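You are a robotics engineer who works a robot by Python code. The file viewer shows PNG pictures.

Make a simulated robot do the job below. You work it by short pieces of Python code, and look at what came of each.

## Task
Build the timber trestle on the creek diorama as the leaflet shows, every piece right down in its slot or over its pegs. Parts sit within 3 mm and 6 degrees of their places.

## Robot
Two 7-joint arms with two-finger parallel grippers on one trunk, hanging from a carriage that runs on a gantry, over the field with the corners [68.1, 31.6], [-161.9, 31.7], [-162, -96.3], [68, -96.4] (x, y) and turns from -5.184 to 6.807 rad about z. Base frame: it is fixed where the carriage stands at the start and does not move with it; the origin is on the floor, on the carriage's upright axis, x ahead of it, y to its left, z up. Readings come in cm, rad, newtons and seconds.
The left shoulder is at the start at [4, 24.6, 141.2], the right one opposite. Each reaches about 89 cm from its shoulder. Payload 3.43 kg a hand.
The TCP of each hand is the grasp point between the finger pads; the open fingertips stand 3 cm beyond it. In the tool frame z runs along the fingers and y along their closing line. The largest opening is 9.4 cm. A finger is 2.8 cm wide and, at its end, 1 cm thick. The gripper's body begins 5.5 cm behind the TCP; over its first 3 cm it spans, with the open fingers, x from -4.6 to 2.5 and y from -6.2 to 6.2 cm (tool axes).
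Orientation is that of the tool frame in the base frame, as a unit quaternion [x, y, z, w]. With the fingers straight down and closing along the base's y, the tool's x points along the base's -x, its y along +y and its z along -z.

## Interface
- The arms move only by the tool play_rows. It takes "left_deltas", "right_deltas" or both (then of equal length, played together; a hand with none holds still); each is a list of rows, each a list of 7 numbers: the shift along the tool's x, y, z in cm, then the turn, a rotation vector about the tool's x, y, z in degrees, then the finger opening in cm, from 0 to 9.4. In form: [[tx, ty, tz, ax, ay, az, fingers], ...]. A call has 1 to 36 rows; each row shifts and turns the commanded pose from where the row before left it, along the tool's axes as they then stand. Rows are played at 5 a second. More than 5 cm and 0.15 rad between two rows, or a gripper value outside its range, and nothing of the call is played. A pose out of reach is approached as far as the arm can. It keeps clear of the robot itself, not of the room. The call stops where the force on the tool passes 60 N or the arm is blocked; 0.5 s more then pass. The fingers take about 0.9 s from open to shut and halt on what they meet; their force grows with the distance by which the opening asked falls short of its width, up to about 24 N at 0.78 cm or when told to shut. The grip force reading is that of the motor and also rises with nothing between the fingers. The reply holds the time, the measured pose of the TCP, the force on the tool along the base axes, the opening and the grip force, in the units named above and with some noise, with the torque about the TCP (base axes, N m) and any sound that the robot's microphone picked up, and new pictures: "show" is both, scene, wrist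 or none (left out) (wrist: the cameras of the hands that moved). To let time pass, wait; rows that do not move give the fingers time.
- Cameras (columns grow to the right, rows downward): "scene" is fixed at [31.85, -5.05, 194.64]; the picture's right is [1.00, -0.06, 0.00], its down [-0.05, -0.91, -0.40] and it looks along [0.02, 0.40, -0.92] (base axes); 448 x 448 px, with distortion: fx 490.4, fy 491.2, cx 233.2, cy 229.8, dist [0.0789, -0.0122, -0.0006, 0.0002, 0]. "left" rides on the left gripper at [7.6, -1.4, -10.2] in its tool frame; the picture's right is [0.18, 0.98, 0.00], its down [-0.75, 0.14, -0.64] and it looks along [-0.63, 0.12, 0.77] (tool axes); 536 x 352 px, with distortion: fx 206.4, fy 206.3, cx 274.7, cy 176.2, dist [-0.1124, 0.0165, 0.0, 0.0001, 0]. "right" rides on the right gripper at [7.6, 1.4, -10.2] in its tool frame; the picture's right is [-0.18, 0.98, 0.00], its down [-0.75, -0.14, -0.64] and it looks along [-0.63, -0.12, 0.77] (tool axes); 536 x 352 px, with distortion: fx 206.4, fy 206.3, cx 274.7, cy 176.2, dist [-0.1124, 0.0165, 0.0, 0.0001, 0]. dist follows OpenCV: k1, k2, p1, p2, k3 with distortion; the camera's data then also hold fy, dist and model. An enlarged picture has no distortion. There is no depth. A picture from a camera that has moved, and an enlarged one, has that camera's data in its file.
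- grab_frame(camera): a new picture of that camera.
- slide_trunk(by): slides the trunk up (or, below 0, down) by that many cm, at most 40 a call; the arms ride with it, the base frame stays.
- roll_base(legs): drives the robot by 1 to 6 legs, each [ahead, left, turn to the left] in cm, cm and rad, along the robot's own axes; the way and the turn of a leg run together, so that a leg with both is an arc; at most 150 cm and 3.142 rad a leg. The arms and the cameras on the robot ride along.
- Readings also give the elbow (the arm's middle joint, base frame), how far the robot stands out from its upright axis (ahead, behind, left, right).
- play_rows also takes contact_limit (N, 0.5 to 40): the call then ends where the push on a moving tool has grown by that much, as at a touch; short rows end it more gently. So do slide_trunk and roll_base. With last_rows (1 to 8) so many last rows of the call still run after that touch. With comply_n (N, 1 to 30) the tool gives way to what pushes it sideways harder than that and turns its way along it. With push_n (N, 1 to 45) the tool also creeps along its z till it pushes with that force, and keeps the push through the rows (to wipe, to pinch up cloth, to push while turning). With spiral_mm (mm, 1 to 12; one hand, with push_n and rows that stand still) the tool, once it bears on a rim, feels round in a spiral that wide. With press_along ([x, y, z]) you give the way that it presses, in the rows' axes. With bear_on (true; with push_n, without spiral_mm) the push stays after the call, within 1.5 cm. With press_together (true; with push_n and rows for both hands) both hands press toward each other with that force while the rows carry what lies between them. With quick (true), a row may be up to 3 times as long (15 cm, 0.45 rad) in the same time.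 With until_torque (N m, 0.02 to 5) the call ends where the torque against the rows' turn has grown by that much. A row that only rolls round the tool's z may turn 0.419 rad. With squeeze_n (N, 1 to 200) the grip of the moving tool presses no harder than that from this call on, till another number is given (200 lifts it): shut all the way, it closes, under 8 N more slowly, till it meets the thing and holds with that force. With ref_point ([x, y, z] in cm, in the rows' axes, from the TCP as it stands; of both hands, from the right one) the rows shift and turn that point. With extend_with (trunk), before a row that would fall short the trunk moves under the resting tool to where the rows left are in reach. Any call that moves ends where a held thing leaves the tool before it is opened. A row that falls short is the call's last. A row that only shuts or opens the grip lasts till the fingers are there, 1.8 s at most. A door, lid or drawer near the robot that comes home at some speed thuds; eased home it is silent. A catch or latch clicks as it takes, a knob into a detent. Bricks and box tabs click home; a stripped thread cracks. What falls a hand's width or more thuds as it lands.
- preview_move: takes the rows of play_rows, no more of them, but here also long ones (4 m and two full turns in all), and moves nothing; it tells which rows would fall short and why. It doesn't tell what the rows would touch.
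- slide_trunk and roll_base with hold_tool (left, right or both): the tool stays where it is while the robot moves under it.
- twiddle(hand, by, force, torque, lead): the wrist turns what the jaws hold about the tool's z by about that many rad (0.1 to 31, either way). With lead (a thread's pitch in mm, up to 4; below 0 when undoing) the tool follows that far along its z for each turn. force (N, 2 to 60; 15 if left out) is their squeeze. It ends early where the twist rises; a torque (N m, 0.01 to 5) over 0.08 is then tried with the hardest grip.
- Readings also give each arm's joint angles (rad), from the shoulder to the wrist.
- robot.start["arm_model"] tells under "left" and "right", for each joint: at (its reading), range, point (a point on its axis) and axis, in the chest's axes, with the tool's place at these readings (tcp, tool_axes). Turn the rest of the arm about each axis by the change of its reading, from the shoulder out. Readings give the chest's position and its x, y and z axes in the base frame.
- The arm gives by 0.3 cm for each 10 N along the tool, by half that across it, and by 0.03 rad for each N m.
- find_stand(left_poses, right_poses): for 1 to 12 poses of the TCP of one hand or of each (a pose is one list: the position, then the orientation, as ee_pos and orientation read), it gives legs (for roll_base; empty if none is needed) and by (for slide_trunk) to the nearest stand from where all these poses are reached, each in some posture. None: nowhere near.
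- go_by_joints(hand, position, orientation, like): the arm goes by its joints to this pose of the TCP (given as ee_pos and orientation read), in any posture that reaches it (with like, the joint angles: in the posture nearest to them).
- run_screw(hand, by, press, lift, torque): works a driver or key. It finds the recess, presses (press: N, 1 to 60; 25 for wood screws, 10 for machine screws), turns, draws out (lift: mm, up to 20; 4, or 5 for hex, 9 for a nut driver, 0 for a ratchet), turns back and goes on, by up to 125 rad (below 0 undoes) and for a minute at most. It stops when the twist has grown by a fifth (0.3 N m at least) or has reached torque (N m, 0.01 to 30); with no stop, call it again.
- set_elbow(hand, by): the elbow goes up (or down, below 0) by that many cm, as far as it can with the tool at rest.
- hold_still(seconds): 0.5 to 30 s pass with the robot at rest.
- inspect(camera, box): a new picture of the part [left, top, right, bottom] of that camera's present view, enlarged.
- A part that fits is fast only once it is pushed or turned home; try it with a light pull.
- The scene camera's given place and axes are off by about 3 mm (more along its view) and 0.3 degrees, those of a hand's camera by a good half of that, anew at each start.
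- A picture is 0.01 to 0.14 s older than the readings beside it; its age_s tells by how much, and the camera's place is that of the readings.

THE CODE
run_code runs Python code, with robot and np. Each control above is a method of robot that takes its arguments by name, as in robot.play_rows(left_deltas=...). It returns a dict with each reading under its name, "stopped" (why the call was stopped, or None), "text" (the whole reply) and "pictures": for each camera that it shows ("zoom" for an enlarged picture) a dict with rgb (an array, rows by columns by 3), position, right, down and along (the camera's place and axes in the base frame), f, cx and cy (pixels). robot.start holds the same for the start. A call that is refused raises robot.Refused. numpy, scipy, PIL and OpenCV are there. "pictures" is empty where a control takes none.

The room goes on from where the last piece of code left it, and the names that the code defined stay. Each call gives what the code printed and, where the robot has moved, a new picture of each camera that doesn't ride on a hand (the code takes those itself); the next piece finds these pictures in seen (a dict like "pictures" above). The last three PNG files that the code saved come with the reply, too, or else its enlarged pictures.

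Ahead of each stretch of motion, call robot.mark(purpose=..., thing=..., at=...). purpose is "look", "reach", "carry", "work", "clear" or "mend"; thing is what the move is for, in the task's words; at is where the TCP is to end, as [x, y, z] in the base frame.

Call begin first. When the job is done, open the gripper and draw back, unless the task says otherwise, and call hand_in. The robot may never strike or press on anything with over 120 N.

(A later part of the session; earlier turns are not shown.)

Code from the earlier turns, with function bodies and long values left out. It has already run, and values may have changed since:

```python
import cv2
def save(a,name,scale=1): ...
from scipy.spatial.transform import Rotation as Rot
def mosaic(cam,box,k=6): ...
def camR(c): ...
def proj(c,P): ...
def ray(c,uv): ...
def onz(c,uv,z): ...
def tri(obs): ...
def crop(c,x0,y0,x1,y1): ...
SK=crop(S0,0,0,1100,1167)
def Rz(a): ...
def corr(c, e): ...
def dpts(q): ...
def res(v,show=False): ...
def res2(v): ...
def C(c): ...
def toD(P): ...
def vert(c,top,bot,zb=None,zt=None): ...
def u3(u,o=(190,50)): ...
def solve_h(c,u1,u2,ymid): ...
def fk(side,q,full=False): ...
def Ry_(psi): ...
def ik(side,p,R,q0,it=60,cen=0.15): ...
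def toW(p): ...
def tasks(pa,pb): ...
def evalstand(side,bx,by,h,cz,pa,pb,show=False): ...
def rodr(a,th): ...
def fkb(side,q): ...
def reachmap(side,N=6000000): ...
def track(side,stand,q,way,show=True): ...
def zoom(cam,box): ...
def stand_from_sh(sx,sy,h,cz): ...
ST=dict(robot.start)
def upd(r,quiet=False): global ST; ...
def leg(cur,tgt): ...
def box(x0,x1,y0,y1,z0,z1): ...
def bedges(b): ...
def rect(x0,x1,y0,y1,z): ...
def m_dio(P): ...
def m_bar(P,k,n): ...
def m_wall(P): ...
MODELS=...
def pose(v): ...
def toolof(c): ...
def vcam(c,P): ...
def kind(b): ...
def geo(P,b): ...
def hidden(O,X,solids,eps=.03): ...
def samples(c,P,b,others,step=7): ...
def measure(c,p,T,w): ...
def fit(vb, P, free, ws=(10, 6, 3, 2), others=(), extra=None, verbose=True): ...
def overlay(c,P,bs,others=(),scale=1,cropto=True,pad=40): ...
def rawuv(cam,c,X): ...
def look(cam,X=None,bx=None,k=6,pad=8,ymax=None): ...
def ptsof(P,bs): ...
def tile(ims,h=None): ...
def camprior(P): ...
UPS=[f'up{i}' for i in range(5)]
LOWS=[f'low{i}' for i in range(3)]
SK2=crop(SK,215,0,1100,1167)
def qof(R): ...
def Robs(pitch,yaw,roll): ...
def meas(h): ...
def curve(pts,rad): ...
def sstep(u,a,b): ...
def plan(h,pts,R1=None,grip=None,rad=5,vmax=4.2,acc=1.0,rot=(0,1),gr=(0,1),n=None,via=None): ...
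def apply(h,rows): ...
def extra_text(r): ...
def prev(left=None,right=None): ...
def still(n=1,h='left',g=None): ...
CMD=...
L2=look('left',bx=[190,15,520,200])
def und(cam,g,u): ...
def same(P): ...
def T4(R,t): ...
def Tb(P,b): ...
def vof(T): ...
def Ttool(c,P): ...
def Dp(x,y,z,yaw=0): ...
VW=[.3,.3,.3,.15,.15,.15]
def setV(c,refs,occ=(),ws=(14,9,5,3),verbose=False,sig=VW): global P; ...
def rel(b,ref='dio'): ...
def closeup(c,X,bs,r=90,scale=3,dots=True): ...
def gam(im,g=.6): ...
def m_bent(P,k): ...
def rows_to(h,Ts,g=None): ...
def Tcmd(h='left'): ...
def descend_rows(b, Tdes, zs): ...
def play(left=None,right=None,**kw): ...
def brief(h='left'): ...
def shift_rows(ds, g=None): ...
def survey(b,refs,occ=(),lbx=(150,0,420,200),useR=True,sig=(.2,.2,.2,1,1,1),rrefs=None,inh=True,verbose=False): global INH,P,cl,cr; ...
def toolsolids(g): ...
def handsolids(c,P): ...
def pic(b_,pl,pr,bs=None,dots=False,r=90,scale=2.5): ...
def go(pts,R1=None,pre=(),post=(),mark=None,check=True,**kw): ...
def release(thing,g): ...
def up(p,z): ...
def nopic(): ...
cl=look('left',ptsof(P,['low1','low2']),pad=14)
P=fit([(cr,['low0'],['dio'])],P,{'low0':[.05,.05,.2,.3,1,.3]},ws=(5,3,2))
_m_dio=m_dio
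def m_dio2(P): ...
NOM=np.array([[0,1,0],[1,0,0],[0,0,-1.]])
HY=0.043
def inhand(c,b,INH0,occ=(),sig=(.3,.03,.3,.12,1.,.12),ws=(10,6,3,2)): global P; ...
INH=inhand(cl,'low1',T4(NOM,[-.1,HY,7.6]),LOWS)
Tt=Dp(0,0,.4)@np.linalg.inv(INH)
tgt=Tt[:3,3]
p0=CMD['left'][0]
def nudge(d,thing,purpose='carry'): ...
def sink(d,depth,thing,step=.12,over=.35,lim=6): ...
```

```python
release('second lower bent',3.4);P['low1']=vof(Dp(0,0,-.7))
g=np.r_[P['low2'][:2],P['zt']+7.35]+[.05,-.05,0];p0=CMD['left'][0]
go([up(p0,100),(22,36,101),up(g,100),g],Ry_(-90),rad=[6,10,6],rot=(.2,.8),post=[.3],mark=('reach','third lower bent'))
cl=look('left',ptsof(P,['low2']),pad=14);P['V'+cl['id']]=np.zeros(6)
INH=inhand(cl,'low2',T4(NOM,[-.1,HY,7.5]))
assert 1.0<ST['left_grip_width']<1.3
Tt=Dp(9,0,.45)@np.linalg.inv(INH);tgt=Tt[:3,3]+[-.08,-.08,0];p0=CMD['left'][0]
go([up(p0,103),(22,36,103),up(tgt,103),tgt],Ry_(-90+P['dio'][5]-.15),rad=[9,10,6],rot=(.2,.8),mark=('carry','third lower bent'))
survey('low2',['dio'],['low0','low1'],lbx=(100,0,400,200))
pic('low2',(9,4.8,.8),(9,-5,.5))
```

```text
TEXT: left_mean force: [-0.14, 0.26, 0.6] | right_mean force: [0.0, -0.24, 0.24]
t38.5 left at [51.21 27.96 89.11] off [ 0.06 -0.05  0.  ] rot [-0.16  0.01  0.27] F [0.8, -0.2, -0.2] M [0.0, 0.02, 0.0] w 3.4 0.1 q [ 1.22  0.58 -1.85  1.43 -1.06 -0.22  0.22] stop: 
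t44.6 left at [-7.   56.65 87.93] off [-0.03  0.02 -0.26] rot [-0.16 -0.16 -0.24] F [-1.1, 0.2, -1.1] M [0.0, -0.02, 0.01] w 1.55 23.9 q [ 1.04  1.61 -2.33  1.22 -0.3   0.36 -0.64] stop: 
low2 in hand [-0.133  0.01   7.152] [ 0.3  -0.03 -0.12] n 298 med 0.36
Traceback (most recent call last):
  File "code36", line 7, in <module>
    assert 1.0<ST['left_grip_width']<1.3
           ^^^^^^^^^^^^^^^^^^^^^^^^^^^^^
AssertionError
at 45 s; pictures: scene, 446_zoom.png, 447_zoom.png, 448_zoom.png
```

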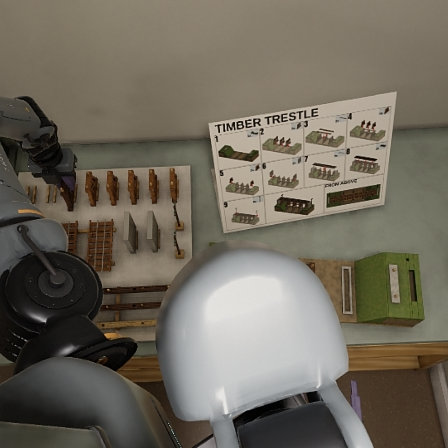

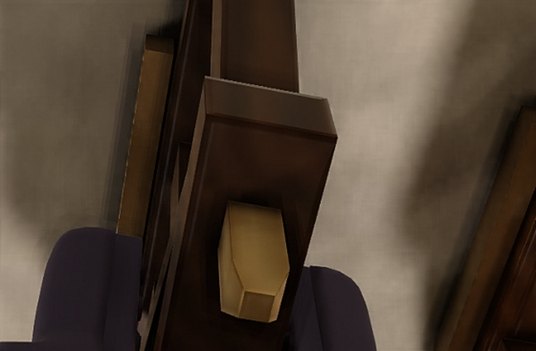

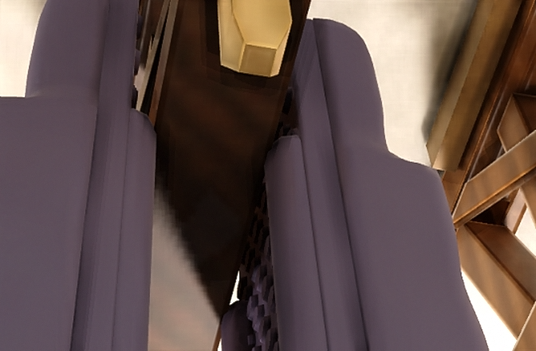

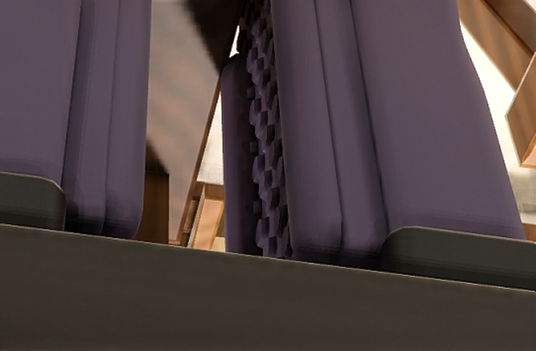

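```python
nopic()
rows=still(1,g=2.1)+[[0,0,-.3,0,0,0,2.1],[0,0,-.25,0,0,0,2.1],[0,0,0,0,0,0,.3]]
robot.mark(purpose='mend',thing='third lower bent',at=[round(float(v),2) for v in apply('left',rows)[0]]);play(rows)
cl=look('left',ptsof(P,['low2']),pad=14);P['V'+cl['id']]=np.zeros(6)
INH=inhand(cl,'low2',T4(NOM,[-.13,HY,7.7]))
assert 1.0<ST['left_grip_width']<1.3
CMD['left']=(CMD['left'][0]+[0,0,-.2],CMD['left'][1])
Tt=Dp(9,0,.45)@np.linalg.inv(INH);tgt=Tt[:3,3]+[-.08,-.08,0];p0=CMD['left'][0]
go([up(p0,103),(22,36,103),up(tgt,103),tgt],Ry_(-90+P['dio'][5]-.15),rad=[9,10,6],rot=(.2,.8),mark=('carry','third lower bent'))
survey('low2',['dio'],['low0','low1'],lbx=(100,0,400,200))
pic('low2',(9,4.8,.8),(9,-5,.5))
```

```text
t46.4 left at [-6.99 56.72 88.68] off [-0.02  0.09 -0.06] rot [-0.08 -0.08 -0.16] F [0.8, -0.9, -0.1] M [-0.01, -0.01, 0.01] w 1.11 18.9 q [ 1.05  1.64 -2.3   1.24 -0.34  0.35 -0.67] stop: 
low2 in hand [-0.132  0.022  7.785] [ 0.29 -0.13 -0.08] n 243 med 0.48
t52.4 left at [60.16 27.21 90.36] off [0.16 0.14 0.09] rot [-0.17 -0.15  0.26] F [-0.3, 0.9, -0.2] M [-0.01, 0.01, 0.01] w 1.11 19.4 q [ 1.27  0.32 -1.89  1.06 -1.08 -0.05  0.16] stop: 
low2 in diorama [ 8.935  0.061  0.489 -0.193  0.054 -0.096] | in hand [-0.154  0.024  7.878] [ 0.28 -0.02  0.14] | V [-0.03  0.04 -0.    0.01  0.02 -0.14]
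at 52 s; pictures: scene, a.png
```

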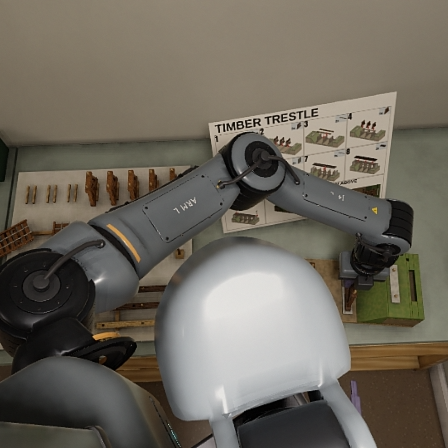

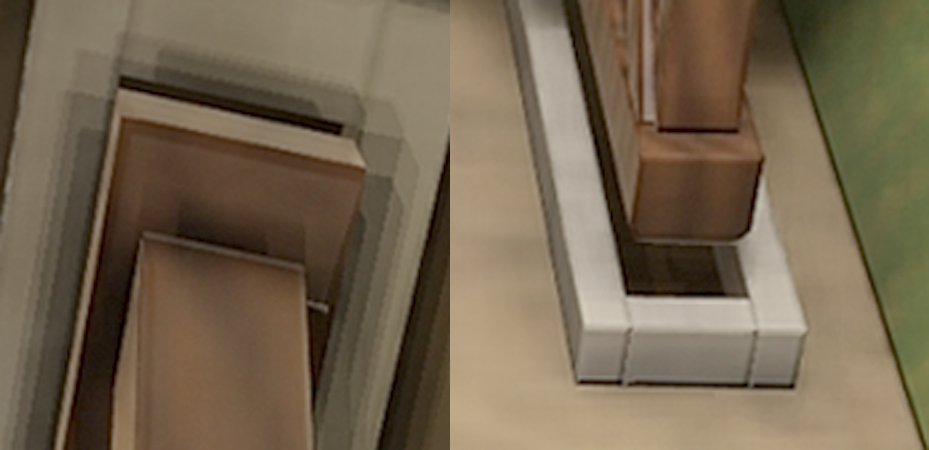

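```python
nudge((.05,-.05,-.33),'third lower bent')
survey('low2',['dio'],['low0','low1'],lbx=(100,0,400,200))
v=rel('low2')
if abs(v[1])<.035 and abs(v[0]-9)<.1:
    sink((-.6*(v[0]-9),0),v[2]+.7,'third lower bent')
    survey('low2',['dio'],['low0','low1'],lbx=(100,0,400,200))
pic('low2',(9,4.8,.5),(9,-5,.3))
```

```text
t53.1 left at [60.11 26.94 89.98] off [ 0.06 -0.07  0.04] rot [-0.16  0.01  0.26] F [0.3, -0.7, -1.4] M [0.0, 0.0, 0.0] w 1.11 19.2 q [ 1.27  0.32 -1.89  1.06 -1.07 -0.06  0.16] stop: 
low2 in diorama [ 8.885  0.058  0.187 -0.098  0.113 -0.063] | in hand [-0.152  0.028  7.889] [0.27 0.02 0.11] | V [-0.09  0.18  0.09 -0.05  0.09 -0.09]
at 53 s; pictures: scene, a.png
```

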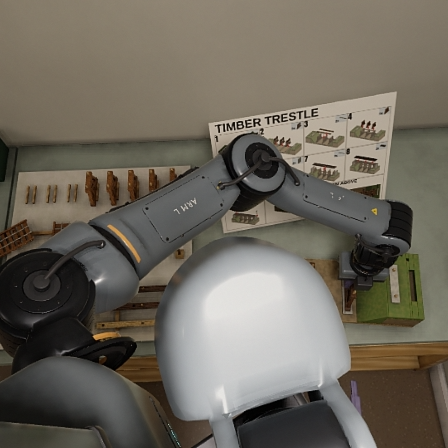

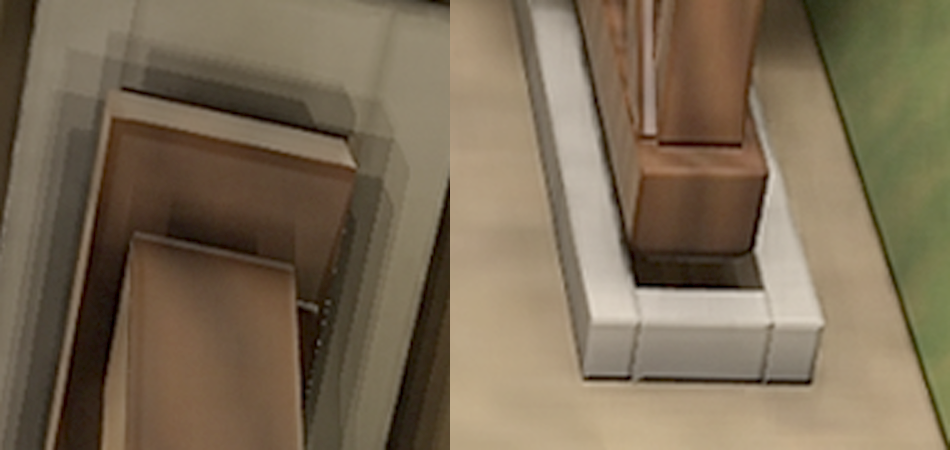

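```python
nudge((.1,-.05,-.08),'third lower bent')
survey('low2',['dio'],['low0','low1'],lbx=(100,0,400,200))
v=rel('low2')
if abs(v[1])<.04 and abs(v[0]-9)<.1:
    sink((-.6*(v[0]-9),-.5*v[1]),v[2]+.7,'third lower bent')
    survey('low2',['dio'],['low0','low1'],lbx=(100,0,400,200))
pic('low2',(9,4.8,.5),(9,-5,.3))
```

```text
t53.8 left at [60.19 26.88 89.99] off [ 0.05 -0.07  0.13] rot [-0.16  0.01  0.26] F [0.1, -0.4, -0.8] M [0.03, 0.03, -0.05] w 1.11 19.6 q [ 1.26  0.31 -1.89  1.05 -1.07 -0.05  0.15] stop: 
low2 in diorama [ 9.013 -0.013  0.03  -0.101  0.071 -0.043] | in hand [-0.146  0.029  7.882] [0.25 0.05 0.11] | V [ 0.09  0.16 -0.09 -0.04  0.    0.02]
t56.5 left at [60.18 26.94 89.25] off [ 0.05 -0.02  0.  ] rot [ 0.15 -0.17  0.26] F [0.1, 1.9, 1.1] M [0.09, 0.01, -0.01] w 1.11 19.5 q [ 1.25  0.3  -1.89  1.03 -1.06 -0.06  0.15] stop: stopped in row 10 (left hand): the force on the tool changed by as much as was asked; the 
low2 in diorama [ 9.03  -0.049 -0.698  0.071  0.041 -0.008] | in hand [-0.151  0.034  7.884] [0.22 0.02 0.09] | V [-0.06  0.04 -0.   -0.08  0.   -0.08]
at 56 s; pictures: scene, a.png
```

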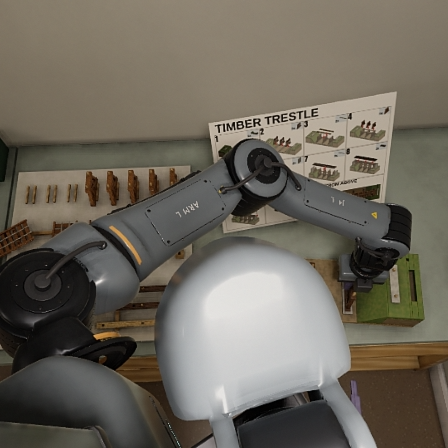

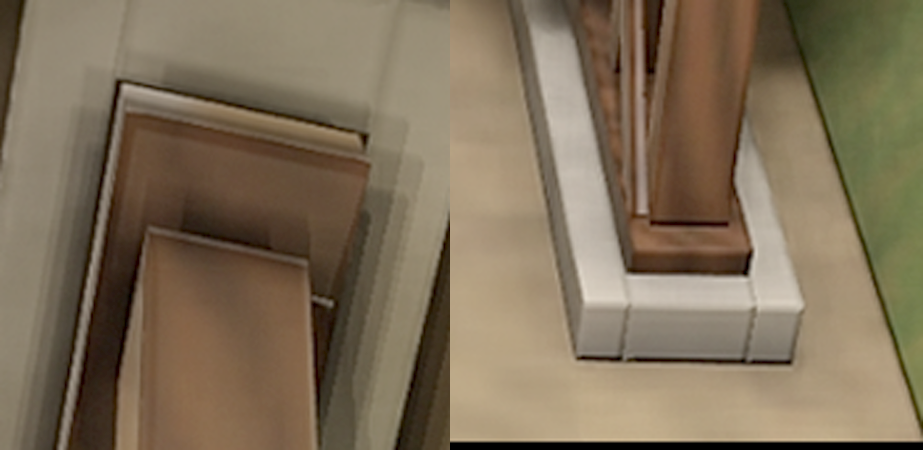

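```python
nopic()
release('third lower bent',2.8);P['low2']=vof(Dp(9,0,-.7))
p0=CMD['left'][0]
go([up(p0,97),(52,26,99)],Ry_(-60),rad=4,rot=(.45,1),mark=('clear','third lower bent'))
st=stand_from_sh(22,4.5,.55,141.2);cur=np.array([20.19,-13.58,.5]);lg=leg(cur,st[:3]);print(st,lg)
robot.mark(purpose='reach',thing='first girt',at=[9.3,21.5,84.4])
r=upd(robot.roll_base(legs=[lg],hold_tool='both'));print(r['text']);brief('left');brief('right')
K=vcam(SK2,P);K=vcam(crop(SK,0,0,1100,1167),P)
print('battens',[onz(K,u,81.85) for u in[(545,1045),(867,1028),(286,1058)]])
print('girt holes',[onz(K,u,82.45) for u in[(462,1015),(696,1002),(929,991),(358,1020)]])
```

```text
TEXT: left_mean force: [0.13, 0.99, 0.52] | right_mean force: [0.2, 0.1, -0.14]
t57.4 left at [60.21 26.89 89.27] off [ 0.08 -0.07  0.02] rot [ 0.15 -0.17  0.26] F [-0.2, 0.5, 0.6] M [0.01, -0.02, 0.01] w 2.82 0.1 q [ 1.25  0.3  -1.89  1.03 -1.06 -0.06  0.15] stop: 
t61.1 left at [52.21 25.92 99.  ] off [ 0.21 -0.08  0.  ] rot [ 0.1  -0.06 -0.  ] F [-0.5, 0.5, -0.2] M [-0.02, -0.02, -0.02] w 2.82 0.0 q [ 1.37  0.63 -1.78  1.64 -1.26 -0.19  1.03] stop: 
(np.float64(31.448007743456195), np.float64(-18.562852158386477), 0.55, 141.2) [7.245108008405802, -9.95547815452568, 0.050000000000000044]
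time: 64.0
left_ee_pos: [51.78, 26.23, 98.96]
left_orientation: [0.501, 0.866, 0.0, -0.002]
left_wrist_force: [0.6, 0.2, 0.1]
left_moment: [0.03, 0.02, 0.0]
left_grip_width: 2.82
left_grip_force: 0.1
left_joint angles: [1.351, 0.909, -1.796, 1.887, -1.232, -0.253, 0.923]
left_elbow: [27.96, 37.82, 135.32]
right_ee_pos: [50.54, 2.81, 90.87]
right_orientation: [0.482, 0.542, 0.545, -0.421]
right_wrist_force: [-0.9, -0.4, -0.3]
right_moment: [0.0, 0.01, 0.01]
right_grip_width: 9.4
right_grip_force: 0.0
right_joint angles: [0.393, 0.403, -1.943, 1.485, 0.922, 0.124, -2.717]
right_elbow: [62.35, -40.44, 110.79]
trunk travel left (down, up): [-72.5, 5.6]
robot x, y, heading: [31.09, -18.22, 0.547]
stands out: [48.8, 9.4, 57.1, 43.2]
chest position: [30.95, -18.25, 141.24]
chest axes: [[0.8527, 0.5224, -0.0002], [-0.5224, 0.8527, 0.0002], [0.0003, -0.0001, 1.0]]
t64.0 left at [51.78 26.23 98.96] off [-0.22  0.23 -0.04] rot [ 0.11  0.2  -0.1 ] F [0.6, 0.2, 0.1] M [0.03, 0.02, 0.0] w 2.82 0.1 q [ 1.35  0.91 -1.8   1.89 -1.23 -0.25  0.92] stop: 
t64.0 right at [50.54  2.81 90.87] off [-0.15  0.05  0.12] rot [ 0.02 -0.17  0.05] F [-0.9, -0.4, -0.3] M [0.0, 0.01, 0.01] w 9.4 0.0 q [ 0.39  0.4  -1.94  1.48  0.92  0.12 -2.72] stop: 
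battens [array([ 6.226, 20.234, 81.85 ]), array([18.599, 20.252, 81.85 ]), array([-3.69 , 20.245, 81.85 ])]
girt holes [array([ 3.127, 21.423, 82.45 ]), array([12.097, 21.464, 82.45 ]), array([21.058, 21.428, 82.45 ]), array([-0.852, 21.436, 82.45 ])]
at 64 s; pictures: scene, a.png
```

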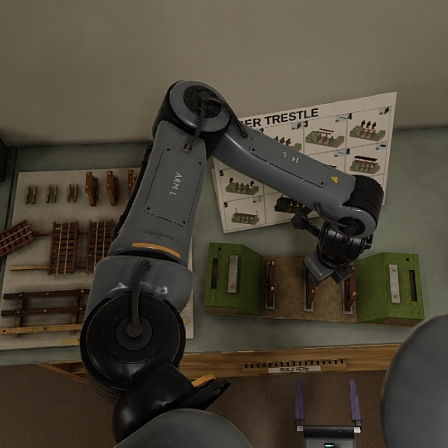

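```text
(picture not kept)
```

```python
S1=look('scene',bx=[0,165,130,350])
save(S1['rgb'],'a.png',1.2)
```

```text
at 64 s; pictures: a.png
```

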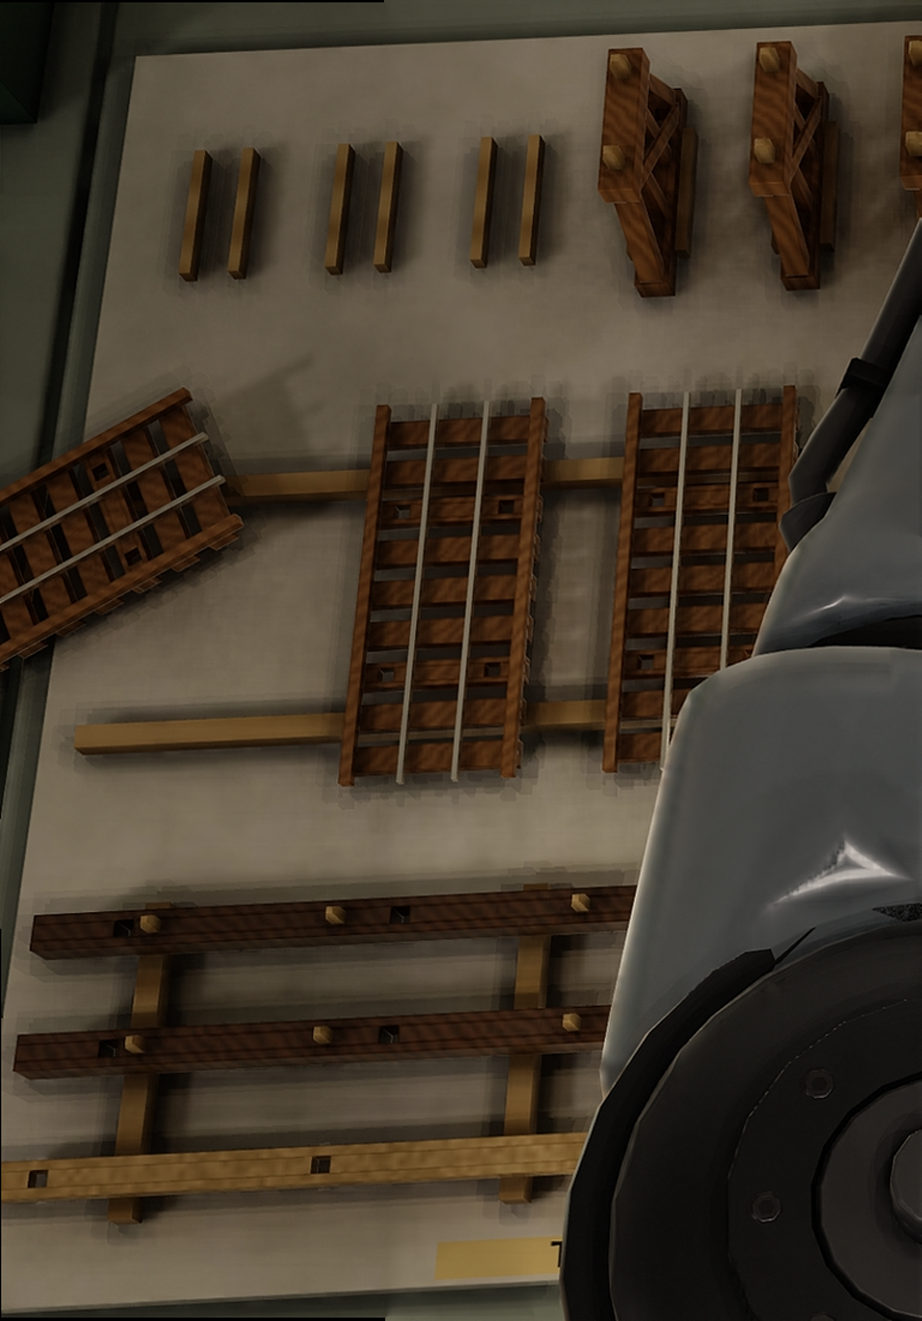

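```python
CMD['left']=(np.array([51.8,26.2,98.96]),CMD['left'][1]);CMD['right']=(meas('right')[0],CMD['right'][1])
P['girt1']=np.array([12.09,21.44,81.85,0,0,0]);P['girt0']=np.array([-9.85,21.44,81.85,0,0,0]);P['str0']=np.array([1.08,29.5,81.85,0,0,0]);P['str1']=np.array([1.08,25.5,81.85,0,0,0])
g=np.array([12.09-2.6,21.44,87.3])
go([(28,23,98),up(g,95),g],Ry_(0),grip=2.8,rad=[10,5],rot=(0,.8),mark=('reach','first girt'))
cl=look('left',bx=[130,0,480,190]);P['V'+cl['id']]=np.zeros(6)
save(overlay(cl,P,['girt0','girt1','str1','str0'],scale=.8,cropto=False),'a.png')
```

```text
t67.5 left at [ 9.27 21.61 87.18] off [-0.22  0.17 -0.12] rot [ 0.11  0.   -0.  ] F [0.0, -0.3, -0.4] M [0.02, 0.0, 0.02] w 2.82 0.0 q [ 0.63  1.63 -2.23  2.08  0.04 -0.46  0.97] stop:
at 68 s; pictures: scene
```

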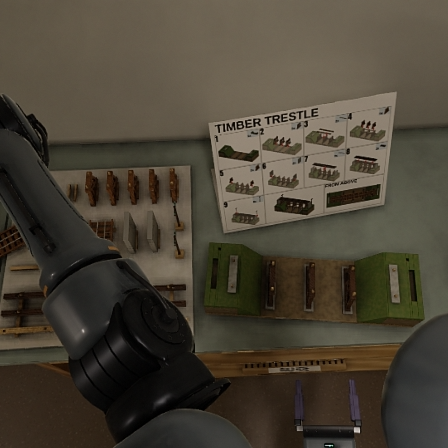

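```python
def show(im,name='a.png',w=1300,h=900):
    s=min(1,w/im.shape[1],h/im.shape[0]);save(cv2.resize(im,None,fx=s,fy=s,interpolation=cv2.INTER_AREA) if s<1 else im,name)
LG=cl
show(overlay(cl,P,['girt0','girt1','str1','str0'],cropto=False),w=1600)
```

```text
at 68 s; pictures: a.png
```

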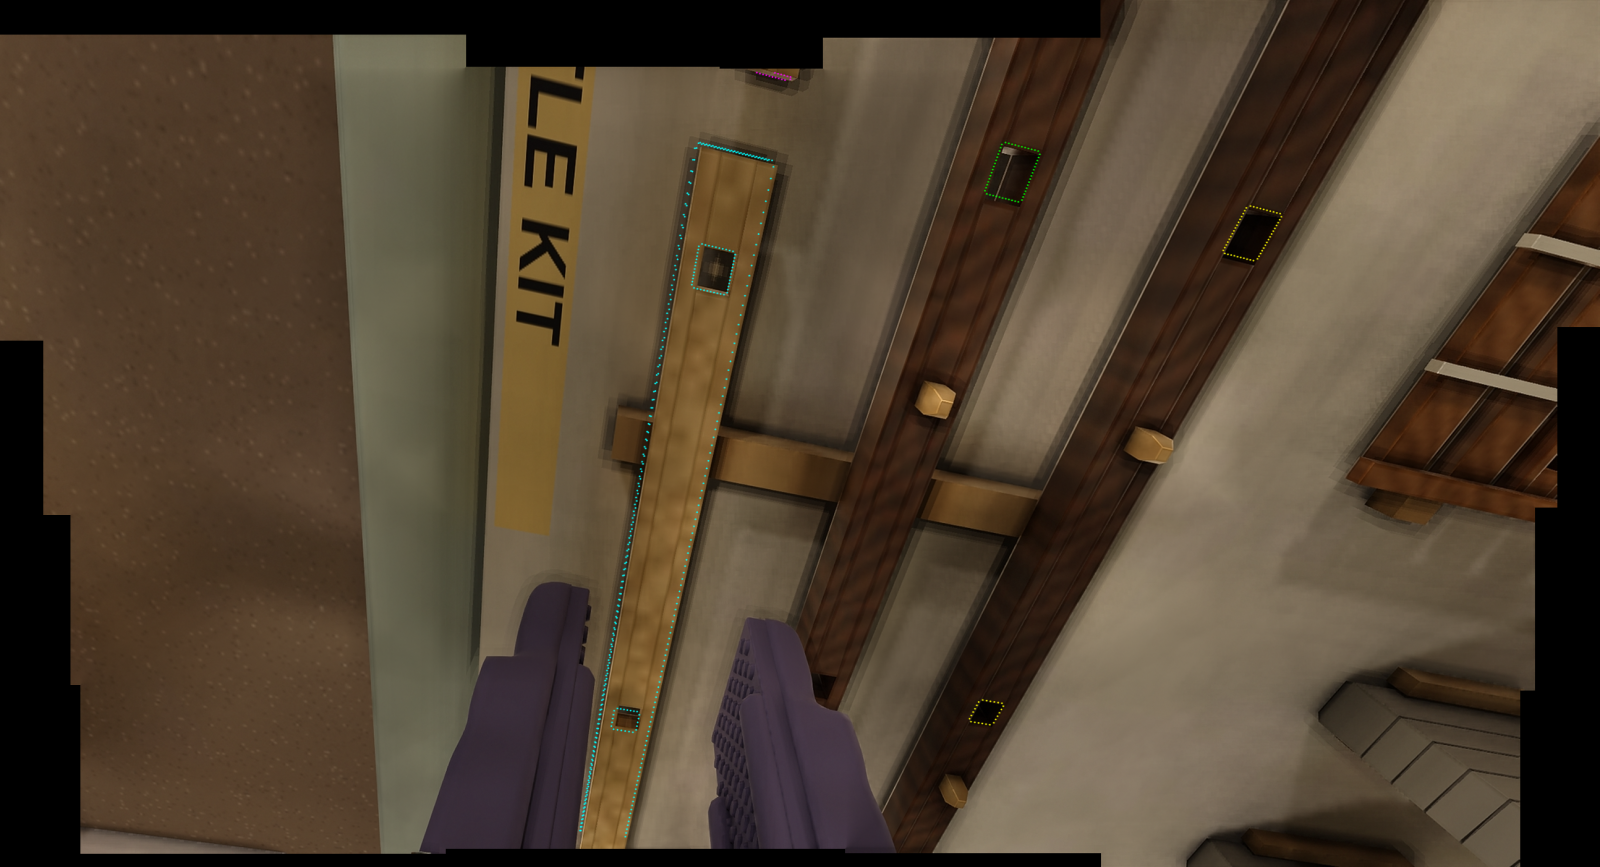

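```python
def subdiv(E,L=5.3):
    o=[]
    for a,b in E:
        n=int(np.ceil(np.linalg.norm(b-a)/L));o+=[(a+(b-a)*i/n,a+(b-a)*(i+1)/n) for i in range(n)]
    return o
def m_bar(P,k,n):
    l,w,h,hw,hl=[P[k+m] for m in('l','w','h','hw','hl')];a=box(-l,l,-w,w,0,h);E=[];S=[a]
    for a_,b_ in bedges(a):
        m=(4 if k=='G' else 8) if abs(a_[0]-b_[0])>1 else 1;E+=[(a_+(b_-a_)*i/m,a_+(b_-a_)*(i+1)/m) for i in range(m)]
    for i in range(-n,n+1): E+=rect(i*9-hl,i*9+hl,-hw,hw,h)
    if k=='S':
        pw=P['pegw']
        for x in(-17,-11,-3,3,11,17):
            b=box(x-pw,x+pw,-pw,pw,h,h+P['Sph']-.35);S.append(np.vstack([b,box(x-.12,x+.12,-.12,.12,h,h+P['Sph'])]));E+=bedges(b)[:4]+rect(x-.12,x+.12,-.12,.12,h+P['Sph'])
    return E,S
P.update(Ghl=.29,Shl=.29,Ghw=.29,Shw=.29,Sph=.7)
S1c=crop(S1,0,700,490,1100);S1c['id']='s1c'
BARS=['girt0','girt1','str0','str1']
def ex(P): return np.array([(P[b][2]-P['girt1'][2])/.005 for b in BARS]+list(P['V'+LG['id']]/[.1,.1,.1,.05,.05,.05]))
setV(LG,BARS[1:],ws=(14,9),sig=[.2,.2,.2,.05,.05,.05],verbose=True)
P=fit([(LG,BARS),(SK2,BARS[1:]),(S1c,['girt0','str0','str1'])],P,{**{b:[.3,.3,.5,0,0,.5] for b in BARS},'V'+LG['id']:9,**{k:.05 for k in 'Gw Ghl Ghw Gl Sw Shl Shw Sl'.split()},'Gh':.1,'Sh':.1,'Sph':.1},extra=ex,ws=(5,4,3,2,2))
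show(overlay(crop(LG,900,50,2000,1350),P,BARS,cropto=False) if False else overlay(LG,P,BARS,cropto=False)[100:1000,900:2000])
```

```text
l37/girt1 n540 med0.88 in60%  l37/str0 n654 med2.11 in28%  l37/str1 n505 med2.08 in35%
  Vl37 [-0.033 -0.057  0.11  -0.139 -0.003 -0.052] +- [0.004 0.004 0.008 0.042 0.038 0.017]
l37/girt0 n19 med0.12 in100%  l37/girt1 n545 med0.25 in96%  l37/str0 n634 med0.32 in93%  l37/str1 n496 med0.39 in92%  sk/girt1 n237 med0.18 in99%  sk/str0 n314 med0.21 in86%  sk/str1 n310 med0.20 in85%  s1c/girt0 n191 med0.20 in96%  s1c/str0 n193 med0.22 in97%  s1c/str1 n195 med0.24 in93%
  girt0 [-9.894 21.497 81.758  0.     0.     0.014] +- [0.016 0.012 0.049 0.034]
  girt1 [12.056 21.485 81.758  0.     0.    -0.062] +- [0.013 0.012 0.049 0.022]
  str0 [ 1.068 29.497 81.76   0.     0.    -0.017] +- [0.014 0.015 0.049 0.015]
  str1 [ 1.062 25.504 81.757  0.     0.    -0.016] +- [0.014 0.013 0.049 0.015]
  Vl37 [-0.066 -0.037  0.039 -0.018  0.024 -0.062] +- [0.014 0.012 0.044 0.046 0.039 0.021]
  Gw 0.599(0.002), Ghl 0.298(0.003), Ghw 0.285(0.003), Gl 10.501(0.004), Sw 0.611(0.002), Shl 0.308(0.002), Shw 0.295(0.003), Sl 20.977(0.013), Gh 0.541(0.017), Sh 1.086(0.006), Sph 0.614(0.017)
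at 68 s; pictures: a.png
```

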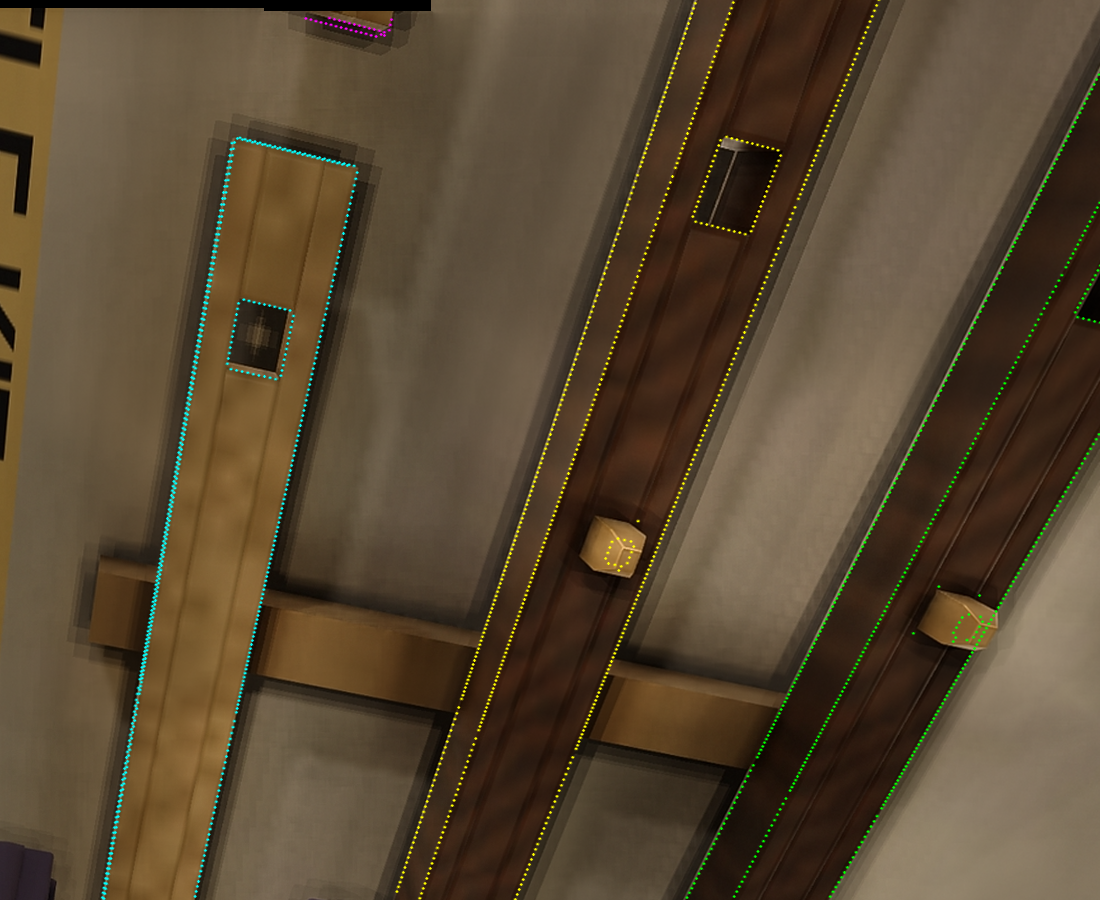

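```python
def sync(c): CMD['left']=(Ttool(c,P)[:3,3].copy(),CMD['left'][1])
sync(LG);print(CMD['left'][0])
g=np.array([P['girt1'][0]-2.6,P['girt1'][1]+HY*0,84.35])
go([g],acc=.6,post=[.3],mark=('reach','first girt'))
def m_bent(P,k):
    w,l,h,cl,H,ch,py,ph,cw=[P[k+n] for n in('w','l','h','cl','H','ch','py','ph','cw')];c=P[k+'c'];tw=P[k+'tw']
    a=box(-w,w,-l,l,c,h);b=box(-cw,cw,-cl,cl,H-ch,H)
    S=[np.vstack([a,box(-w+c,w-c,-l,l,0,c)]),b,np.vstack([box(-w,w,-l+.2,l-.2,h+.12,h+.13),box(-w,w,-cl+.2,cl-.2,H-ch-.13,H-ch-.12)])]
    E=bedges(a)+bedges(b)
    for s in(-1,1):
        pw=P['pegw'];p=box(-pw,pw,s*py-pw,s*py+pw,H,H+ph-P[k+'tp']);t=box(-tw,tw,s*py-tw,s*py+tw,H,H+ph);S.append(np.vstack([p,t]))
        E+=bedges(p)[:4]+[(p[i],t[i]) for i in(1,3,5,7)]+rect(-tw,tw,s*py-tw,s*py+tw,H+ph)
    return E,S
P.update(Ltw=.12,Utw=.12,Ltp=.45,Utp=.45)
cr=look('right',ptsof(P,['dio']+LOWS));S2=look('scene',ptsof(P,['dio']));setV(cr,['dio'],LOWS)
Pk=dict(P)
for i,x in enumerate((-17.418,-12.212,-7.017)): Pk[f'low_k{i}']=np.array([x,56.676,80.84,0,0,0])
Pk=fit([(cr,LOWS,['dio']),(S2,LOWS,['dio']),(L2,['low_k0','low_k1','low_k2'])],Pk,{**{b:[.04,.04,.02,.1,.3,.2] for b in LOWS},**{f'low_k{i}':[.1,.1,.1,0,0,.1] for i in range(3)},'Lph':.2,'Ltw':.05,'Ltp':.2,'LH':.05,'Lc':.05},ws=(7,5,3,2))
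P.update({k:Pk[k] for k in LOWS+['Lph','Ltw','Ltp','LH','Lc']})
for b in LOWS: print(rel(b))
cl=look('left',bx=[200,0,340,190]);P['V'+cl['id']]=np.zeros(6)
NOMB=np.diag([-1.,1,-1])
INH=inhand(cl,'girt1',T4(NOMB,[-2.6,HY,2.6]),sig=(.3,.03,.3,1,1,.15))
show(tile([overlay(cl,P,['girt1']),overlay(cr,P,LOWS,['dio'])],600),w=1600)
```

```text
[ 9.27  21.575 87.376]
t69.6 left at [ 9.54 21.46 84.34] off [ 0.08 -0.03 -0.01] rot [0.11 0.   0.11] F [0.1, 0.1, 0.8] M [-0.04, 0.0, -0.02] w 1.12 21.6 q [ 0.6   1.52 -2.24  1.99  0.08 -0.46  1.02] stop: 
r38/low0 n147 med0.54 in71%  r38/low1 n170 med0.31 in81%  r38/low2 n146 med0.35 in86%  s39/low0 n169 med0.38 in85%  s39/low1 n137 med0.77 in63%  s39/low2 n140 med1.22 in47%  l6/low_k0 n499 med0.19 in83%  l6/low_k1 n276 med0.36 in89%  l6/low_k2 n422 med0.44 in74%
  low0 [42.232 29.055 81.326  0.089  0.03  -6.653] +- [0.01  0.015 0.01  0.076 0.091 0.066]
  low1 [51.176 28.04  81.32   0.002  0.024 -6.31 ] +- [0.008 0.014 0.011 0.076 0.068 0.057]
  low2 [60.151 27.001 81.328  0.037  0.096 -6.399] +- [0.012 0.013 0.01  0.074 0.095 0.062]
  low_k0 [-17.417  56.67   80.799   0.      0.      0.02 ] +- [0.002 0.004 0.016 0.036]
  low_k1 [-12.215  56.666  80.786   0.      0.      0.01 ] +- [0.012 0.006 0.03  0.07 ]
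  low_k2 [-7.021 56.671 80.813  0.     0.    -0.019] +- [0.008 0.004 0.014 0.052]
  Lph 1.520(0.006), Ltw 0.127(0.003), Ltp 0.287(0.019), LH 7.004(0.008), Lc 0.213(0.021)
[-9.014  0.012 -0.704  0.089  0.03  -0.219]
[-0.013  0.005 -0.71   0.002  0.024  0.124]
[ 9.023 -0.022 -0.703  0.037  0.096  0.035]
girt1 in hand [-2.625  0.054  2.614] [0.22 0.87 0.1 ] n 414 med 0.19
at 70 s; pictures: scene, a.png
```

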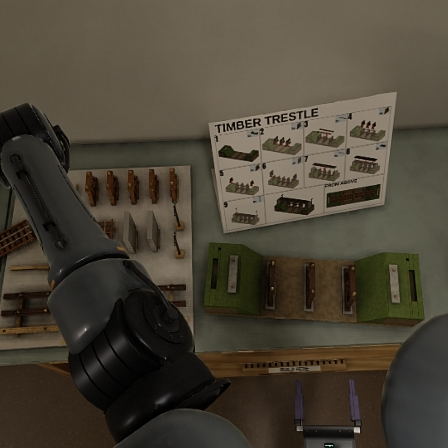

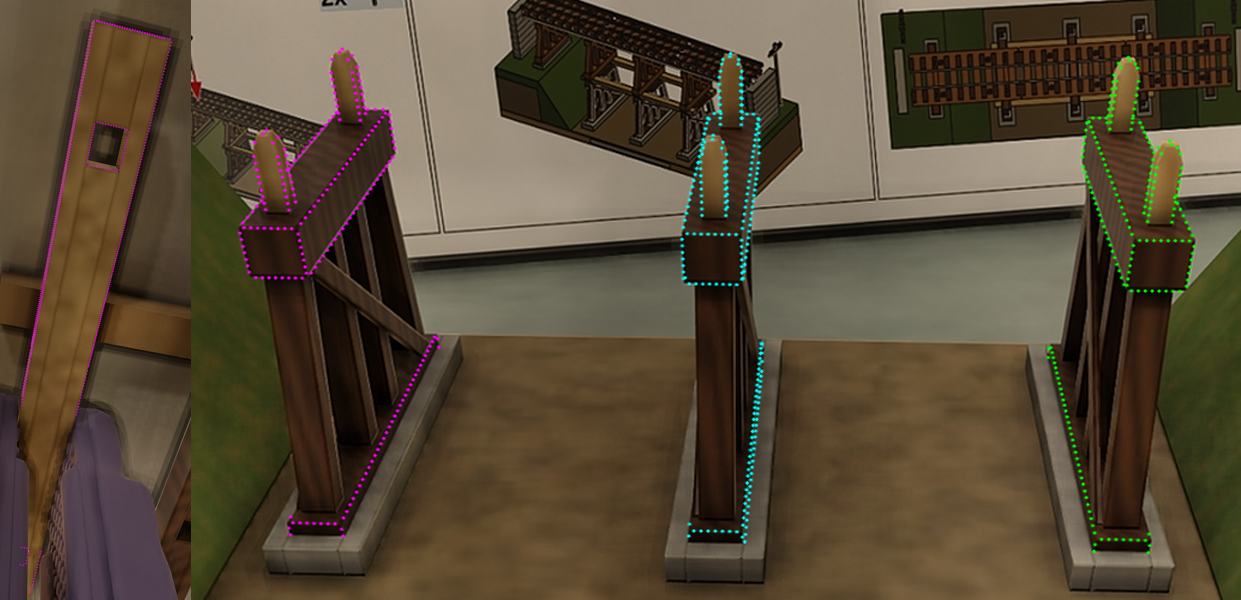

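```python
P['Lc']=.15
INH=T4(NOMB,INH[:3,3]);Tt=Dp(0,3,8.35)@np.linalg.inv(INH);tgt=Tt[:3,3]+[-.05,0,0];p0=CMD['left'][0]
go([up(p0,97),up(tgt,98),tgt],Ry_(P['dio'][5]),rad=[7,5],rot=(.2,.8),mark=('carry','first girt'))
def survey(b,refs,occ=(),lbx=(150,0,420,200),useR=True,useS=False,sig=(.2,.2,.2,1,1,1),rrefs=None,inh=True,verbose=False,freerefs=None,rpts=None,ws=(9,6,4,3,2),prior=None):
    global P,INH,cl,cr,cs
    cl=look('left',bx=list(lbx));oc=list(occ)+[b];rrefs=rrefs or refs
    if inh: P[b]=vof(Ttool(cl,P)@INH)
    setV(cl,refs,oc,verbose=verbose,ws=(18,12,8,5,3))
    if inh: P[b]=vof(Ttool(cl,P)@INH)
    vb=[(cl,refs+[b],occ)];fr={b:list(sig),'V'+cl['id']:VW,**(freerefs or {})}
    xs=[s@Ttool(cl,P)[:3,:3].T+Ttool(cl,P)[:3,3] for s in toolsolids(cl['grip'])]
    if useR:
        cr=look('right',ptsof(P,['dio',b]));cr['xs']=xs
        setV(cr,rrefs,oc);vb.append((cr,rrefs+[b],occ));fr['V'+cr['id']]=VW
    if useS:
        cs=look('scene',ptsof(P,['dio',b]),pad=3);T=Ttool(cl,P);cs['xs']=xs+[box(-5.5,5.5,-6,6,-35,-8)@T[:3,:3].T+T[:3,3],box(0,10.5,-4,2,-15,-7.5)@T[:3,:3].T+T[:3,3]];vb.append((cs,[b],list(occ)+refs))
    P=fit(vb,P,fr,ws=ws,verbose=verbose)
    if inh: INH=np.linalg.inv(Ttool(cl,P))@Tb(P,b)
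    q=[]
    for it in vb:
        c=it[0];ei,ss,p,T=samples(c,P,b,list(it[1])+list(it[2]))
        if len(ei):
            m,N,wt=measure(c,p,T,2);r=np.abs(((p-m)*N).sum(1))[wt>0];q.append('%s n%d %.2f'%(c['cam'][0],len(r),np.median(r)))
    print(b,'in diorama',rel(b),'| in hand',INH[:3,3],np.degrees(Rot.from_matrix(INH[:3,:3]@np.round(INH[:3,:3]).T).as_rotvec()).round(2),'| V',P['V'+cl['id']].round(2),q)
def holes(b,hs,pegs):
    Di=np.linalg.inv(Tb(P,'dio'));o=[]
    for h_,(pb,pp) in zip(hs,pegs): o.append((Di@Tb(P,b)@np.r_[h_,1])[:3]-(Di@Tb(P,pb)@np.r_[pp,1])[:3])
    o=np.array(o);print('hole - peg tip:',' '.join(str(v.round(2)) for v in o));return o
GH=[(-9,0,0),(0,0,0),(9,0,0)]
def gpegs(s): return [(b,(0,3*s,P['LH']+P['Lph'])) for b in LOWS]
survey('girt1',['dio']+LOWS,useS=True,verbose=True,lbx=(100,0,420,200))
holes('girt1',GH,gpegs(1))
show(np.vstack([tile([overlay(cl,P,['girt1']+LOWS,['dio']),overlay(cs,P,['girt1'],LOWS)],600)]),w=1500);show(overlay(cr,P,['girt1']+LOWS,['dio']),'b.png',w=1100)
```

```text
t73.6 left at [49.05 31.2  92.76] off [ 0.19 -0.06 -0.23] rot [0.12 0.11 0.13] F [0.9, -0.5, -0.3] M [-0.06, -0.01, 0.0] w 1.12 21.6 q [ 1.    0.98 -1.5   1.7  -1.2  -0.36  1.55] stop: 
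l41/dio n472 med0.76 in71%  l41/low0 n562 med0.24 in86%  l41/low1 n217 med0.49 in69%  l41/low2 n23 med0.46 in91%
  Vl41 [-0.187 -0.089 -0.091 -0.212 -0.042  0.043] +- [0.003 0.004 0.005 0.024 0.017 0.014]
l41/dio n486 med0.61 in78%  l41/low0 n589 med0.26 in92%  l41/low1 n211 med0.44 in76%  l41/low2 n26 med0.49 in81%  l41/girt1 n429 med0.44 in85%  r42/dio n720 med0.23 in86%  r42/low0 n147 med0.57 in63%  r42/low1 n168 med0.35 in82%  r42/low2 n145 med0.44 in84%  r42/girt1 n286 med0.62 in75%  s43/girt1 n78 med0.63 in82%
  girt1 [51.547 30.949 90.3    0.397  0.158 -6.454] +- [0.003 0.004 0.004 0.261 0.029 0.027]
  Vl41 [-0.189 -0.094 -0.097 -0.203 -0.059  0.05 ] +- [0.002 0.003 0.004 0.022 0.016 0.012]
  Vr42 [ 0.005 -0.014 -0.015 -0.043 -0.052 -0.065] +- [0.011 0.008 0.011 0.025 0.008 0.024]
girt1 in diorama [ 0.03   2.937  8.27   0.397  0.158 -0.021] | in hand [-2.64   0.038  2.519] [-0.57  0.09  0.18] | V [-0.19 -0.09 -0.1  -0.2  -0.06  0.05] ['l n428 0.44', 'r n286 0.62', 's n78 0.62']
hole - peg tip: [ 0.03 -0.06  0.47] [ 0.05 -0.07  0.46] [-0.01 -0.04  0.42]
at 74 s; pictures: scene, a.png, b.png
```

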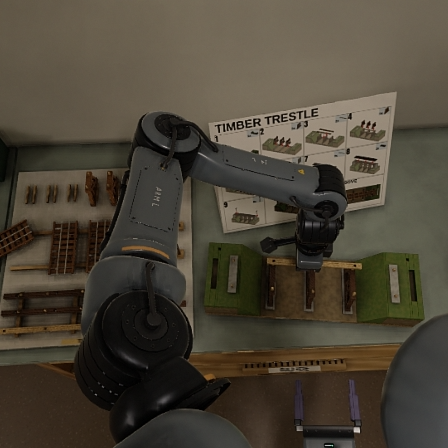

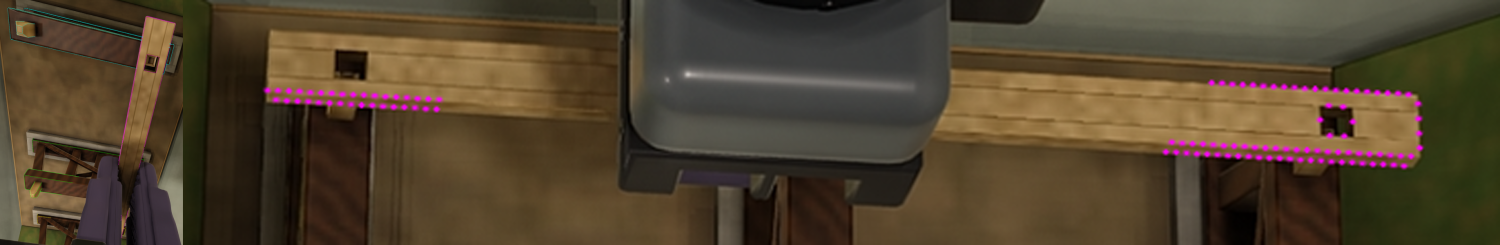

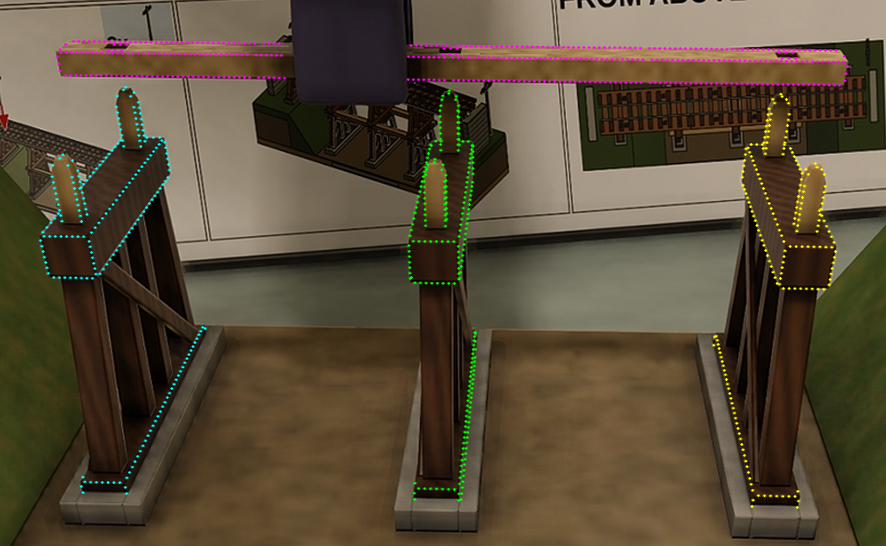

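```python
def sink2(d,steps,thing,lim=6):
    rows=shift_rows([(d[0],d[1],-steps[0])]+[(0,0,-s) for s in steps[1:]])
    robot.mark(purpose='carry',thing=thing,at=[round(float(v),2) for v in apply('left',rows)[0]+[0,0,.3]]);return play(rows,contact_limit=lim)
sink2((-.02,.05),[.2,.2,.2,.2,.25,.3,.25,.2,.15,.12,.12,.12],'first girt')
survey('girt1',['dio']+LOWS,useS=True,lbx=(100,0,420,200))
holes('girt1',GH,gpegs(1))
show(overlay(cr,P,['girt1']+LOWS,['dio']),w=1000)
```

```text
t76.4 left at [49.19 31.16 91.02] off [ 0.34 -0.15  0.  ] rot [ 0.11 -0.01  0.01] F [-0.3, 0.2, 0.2] M [-0.01, -0.07, -0.01] w 1.12 20.8 q [ 0.97  0.96 -1.5   1.66 -1.15 -0.36  1.51] stop: stopped in row 11 (left hand): the force on the tool changed by as much as was asked; the 
girt1 in diorama [ 0.053  2.971  6.36   0.486 -0.09  -0.051] | in hand [-2.642  0.042  2.535] [-0.56  0.18  0.13] | V [-0.09  0.06 -0.17 -0.13 -0.11 -0.06] ['l n407 0.36', 'r n264 0.51', 's n63 0.30']
hole - peg tip: [ 0.05 -0.02 -1.48] [ 0.07 -0.03 -1.45] [ 0.02 -0.01 -1.45]
at 76 s; pictures: scene, a.png
```

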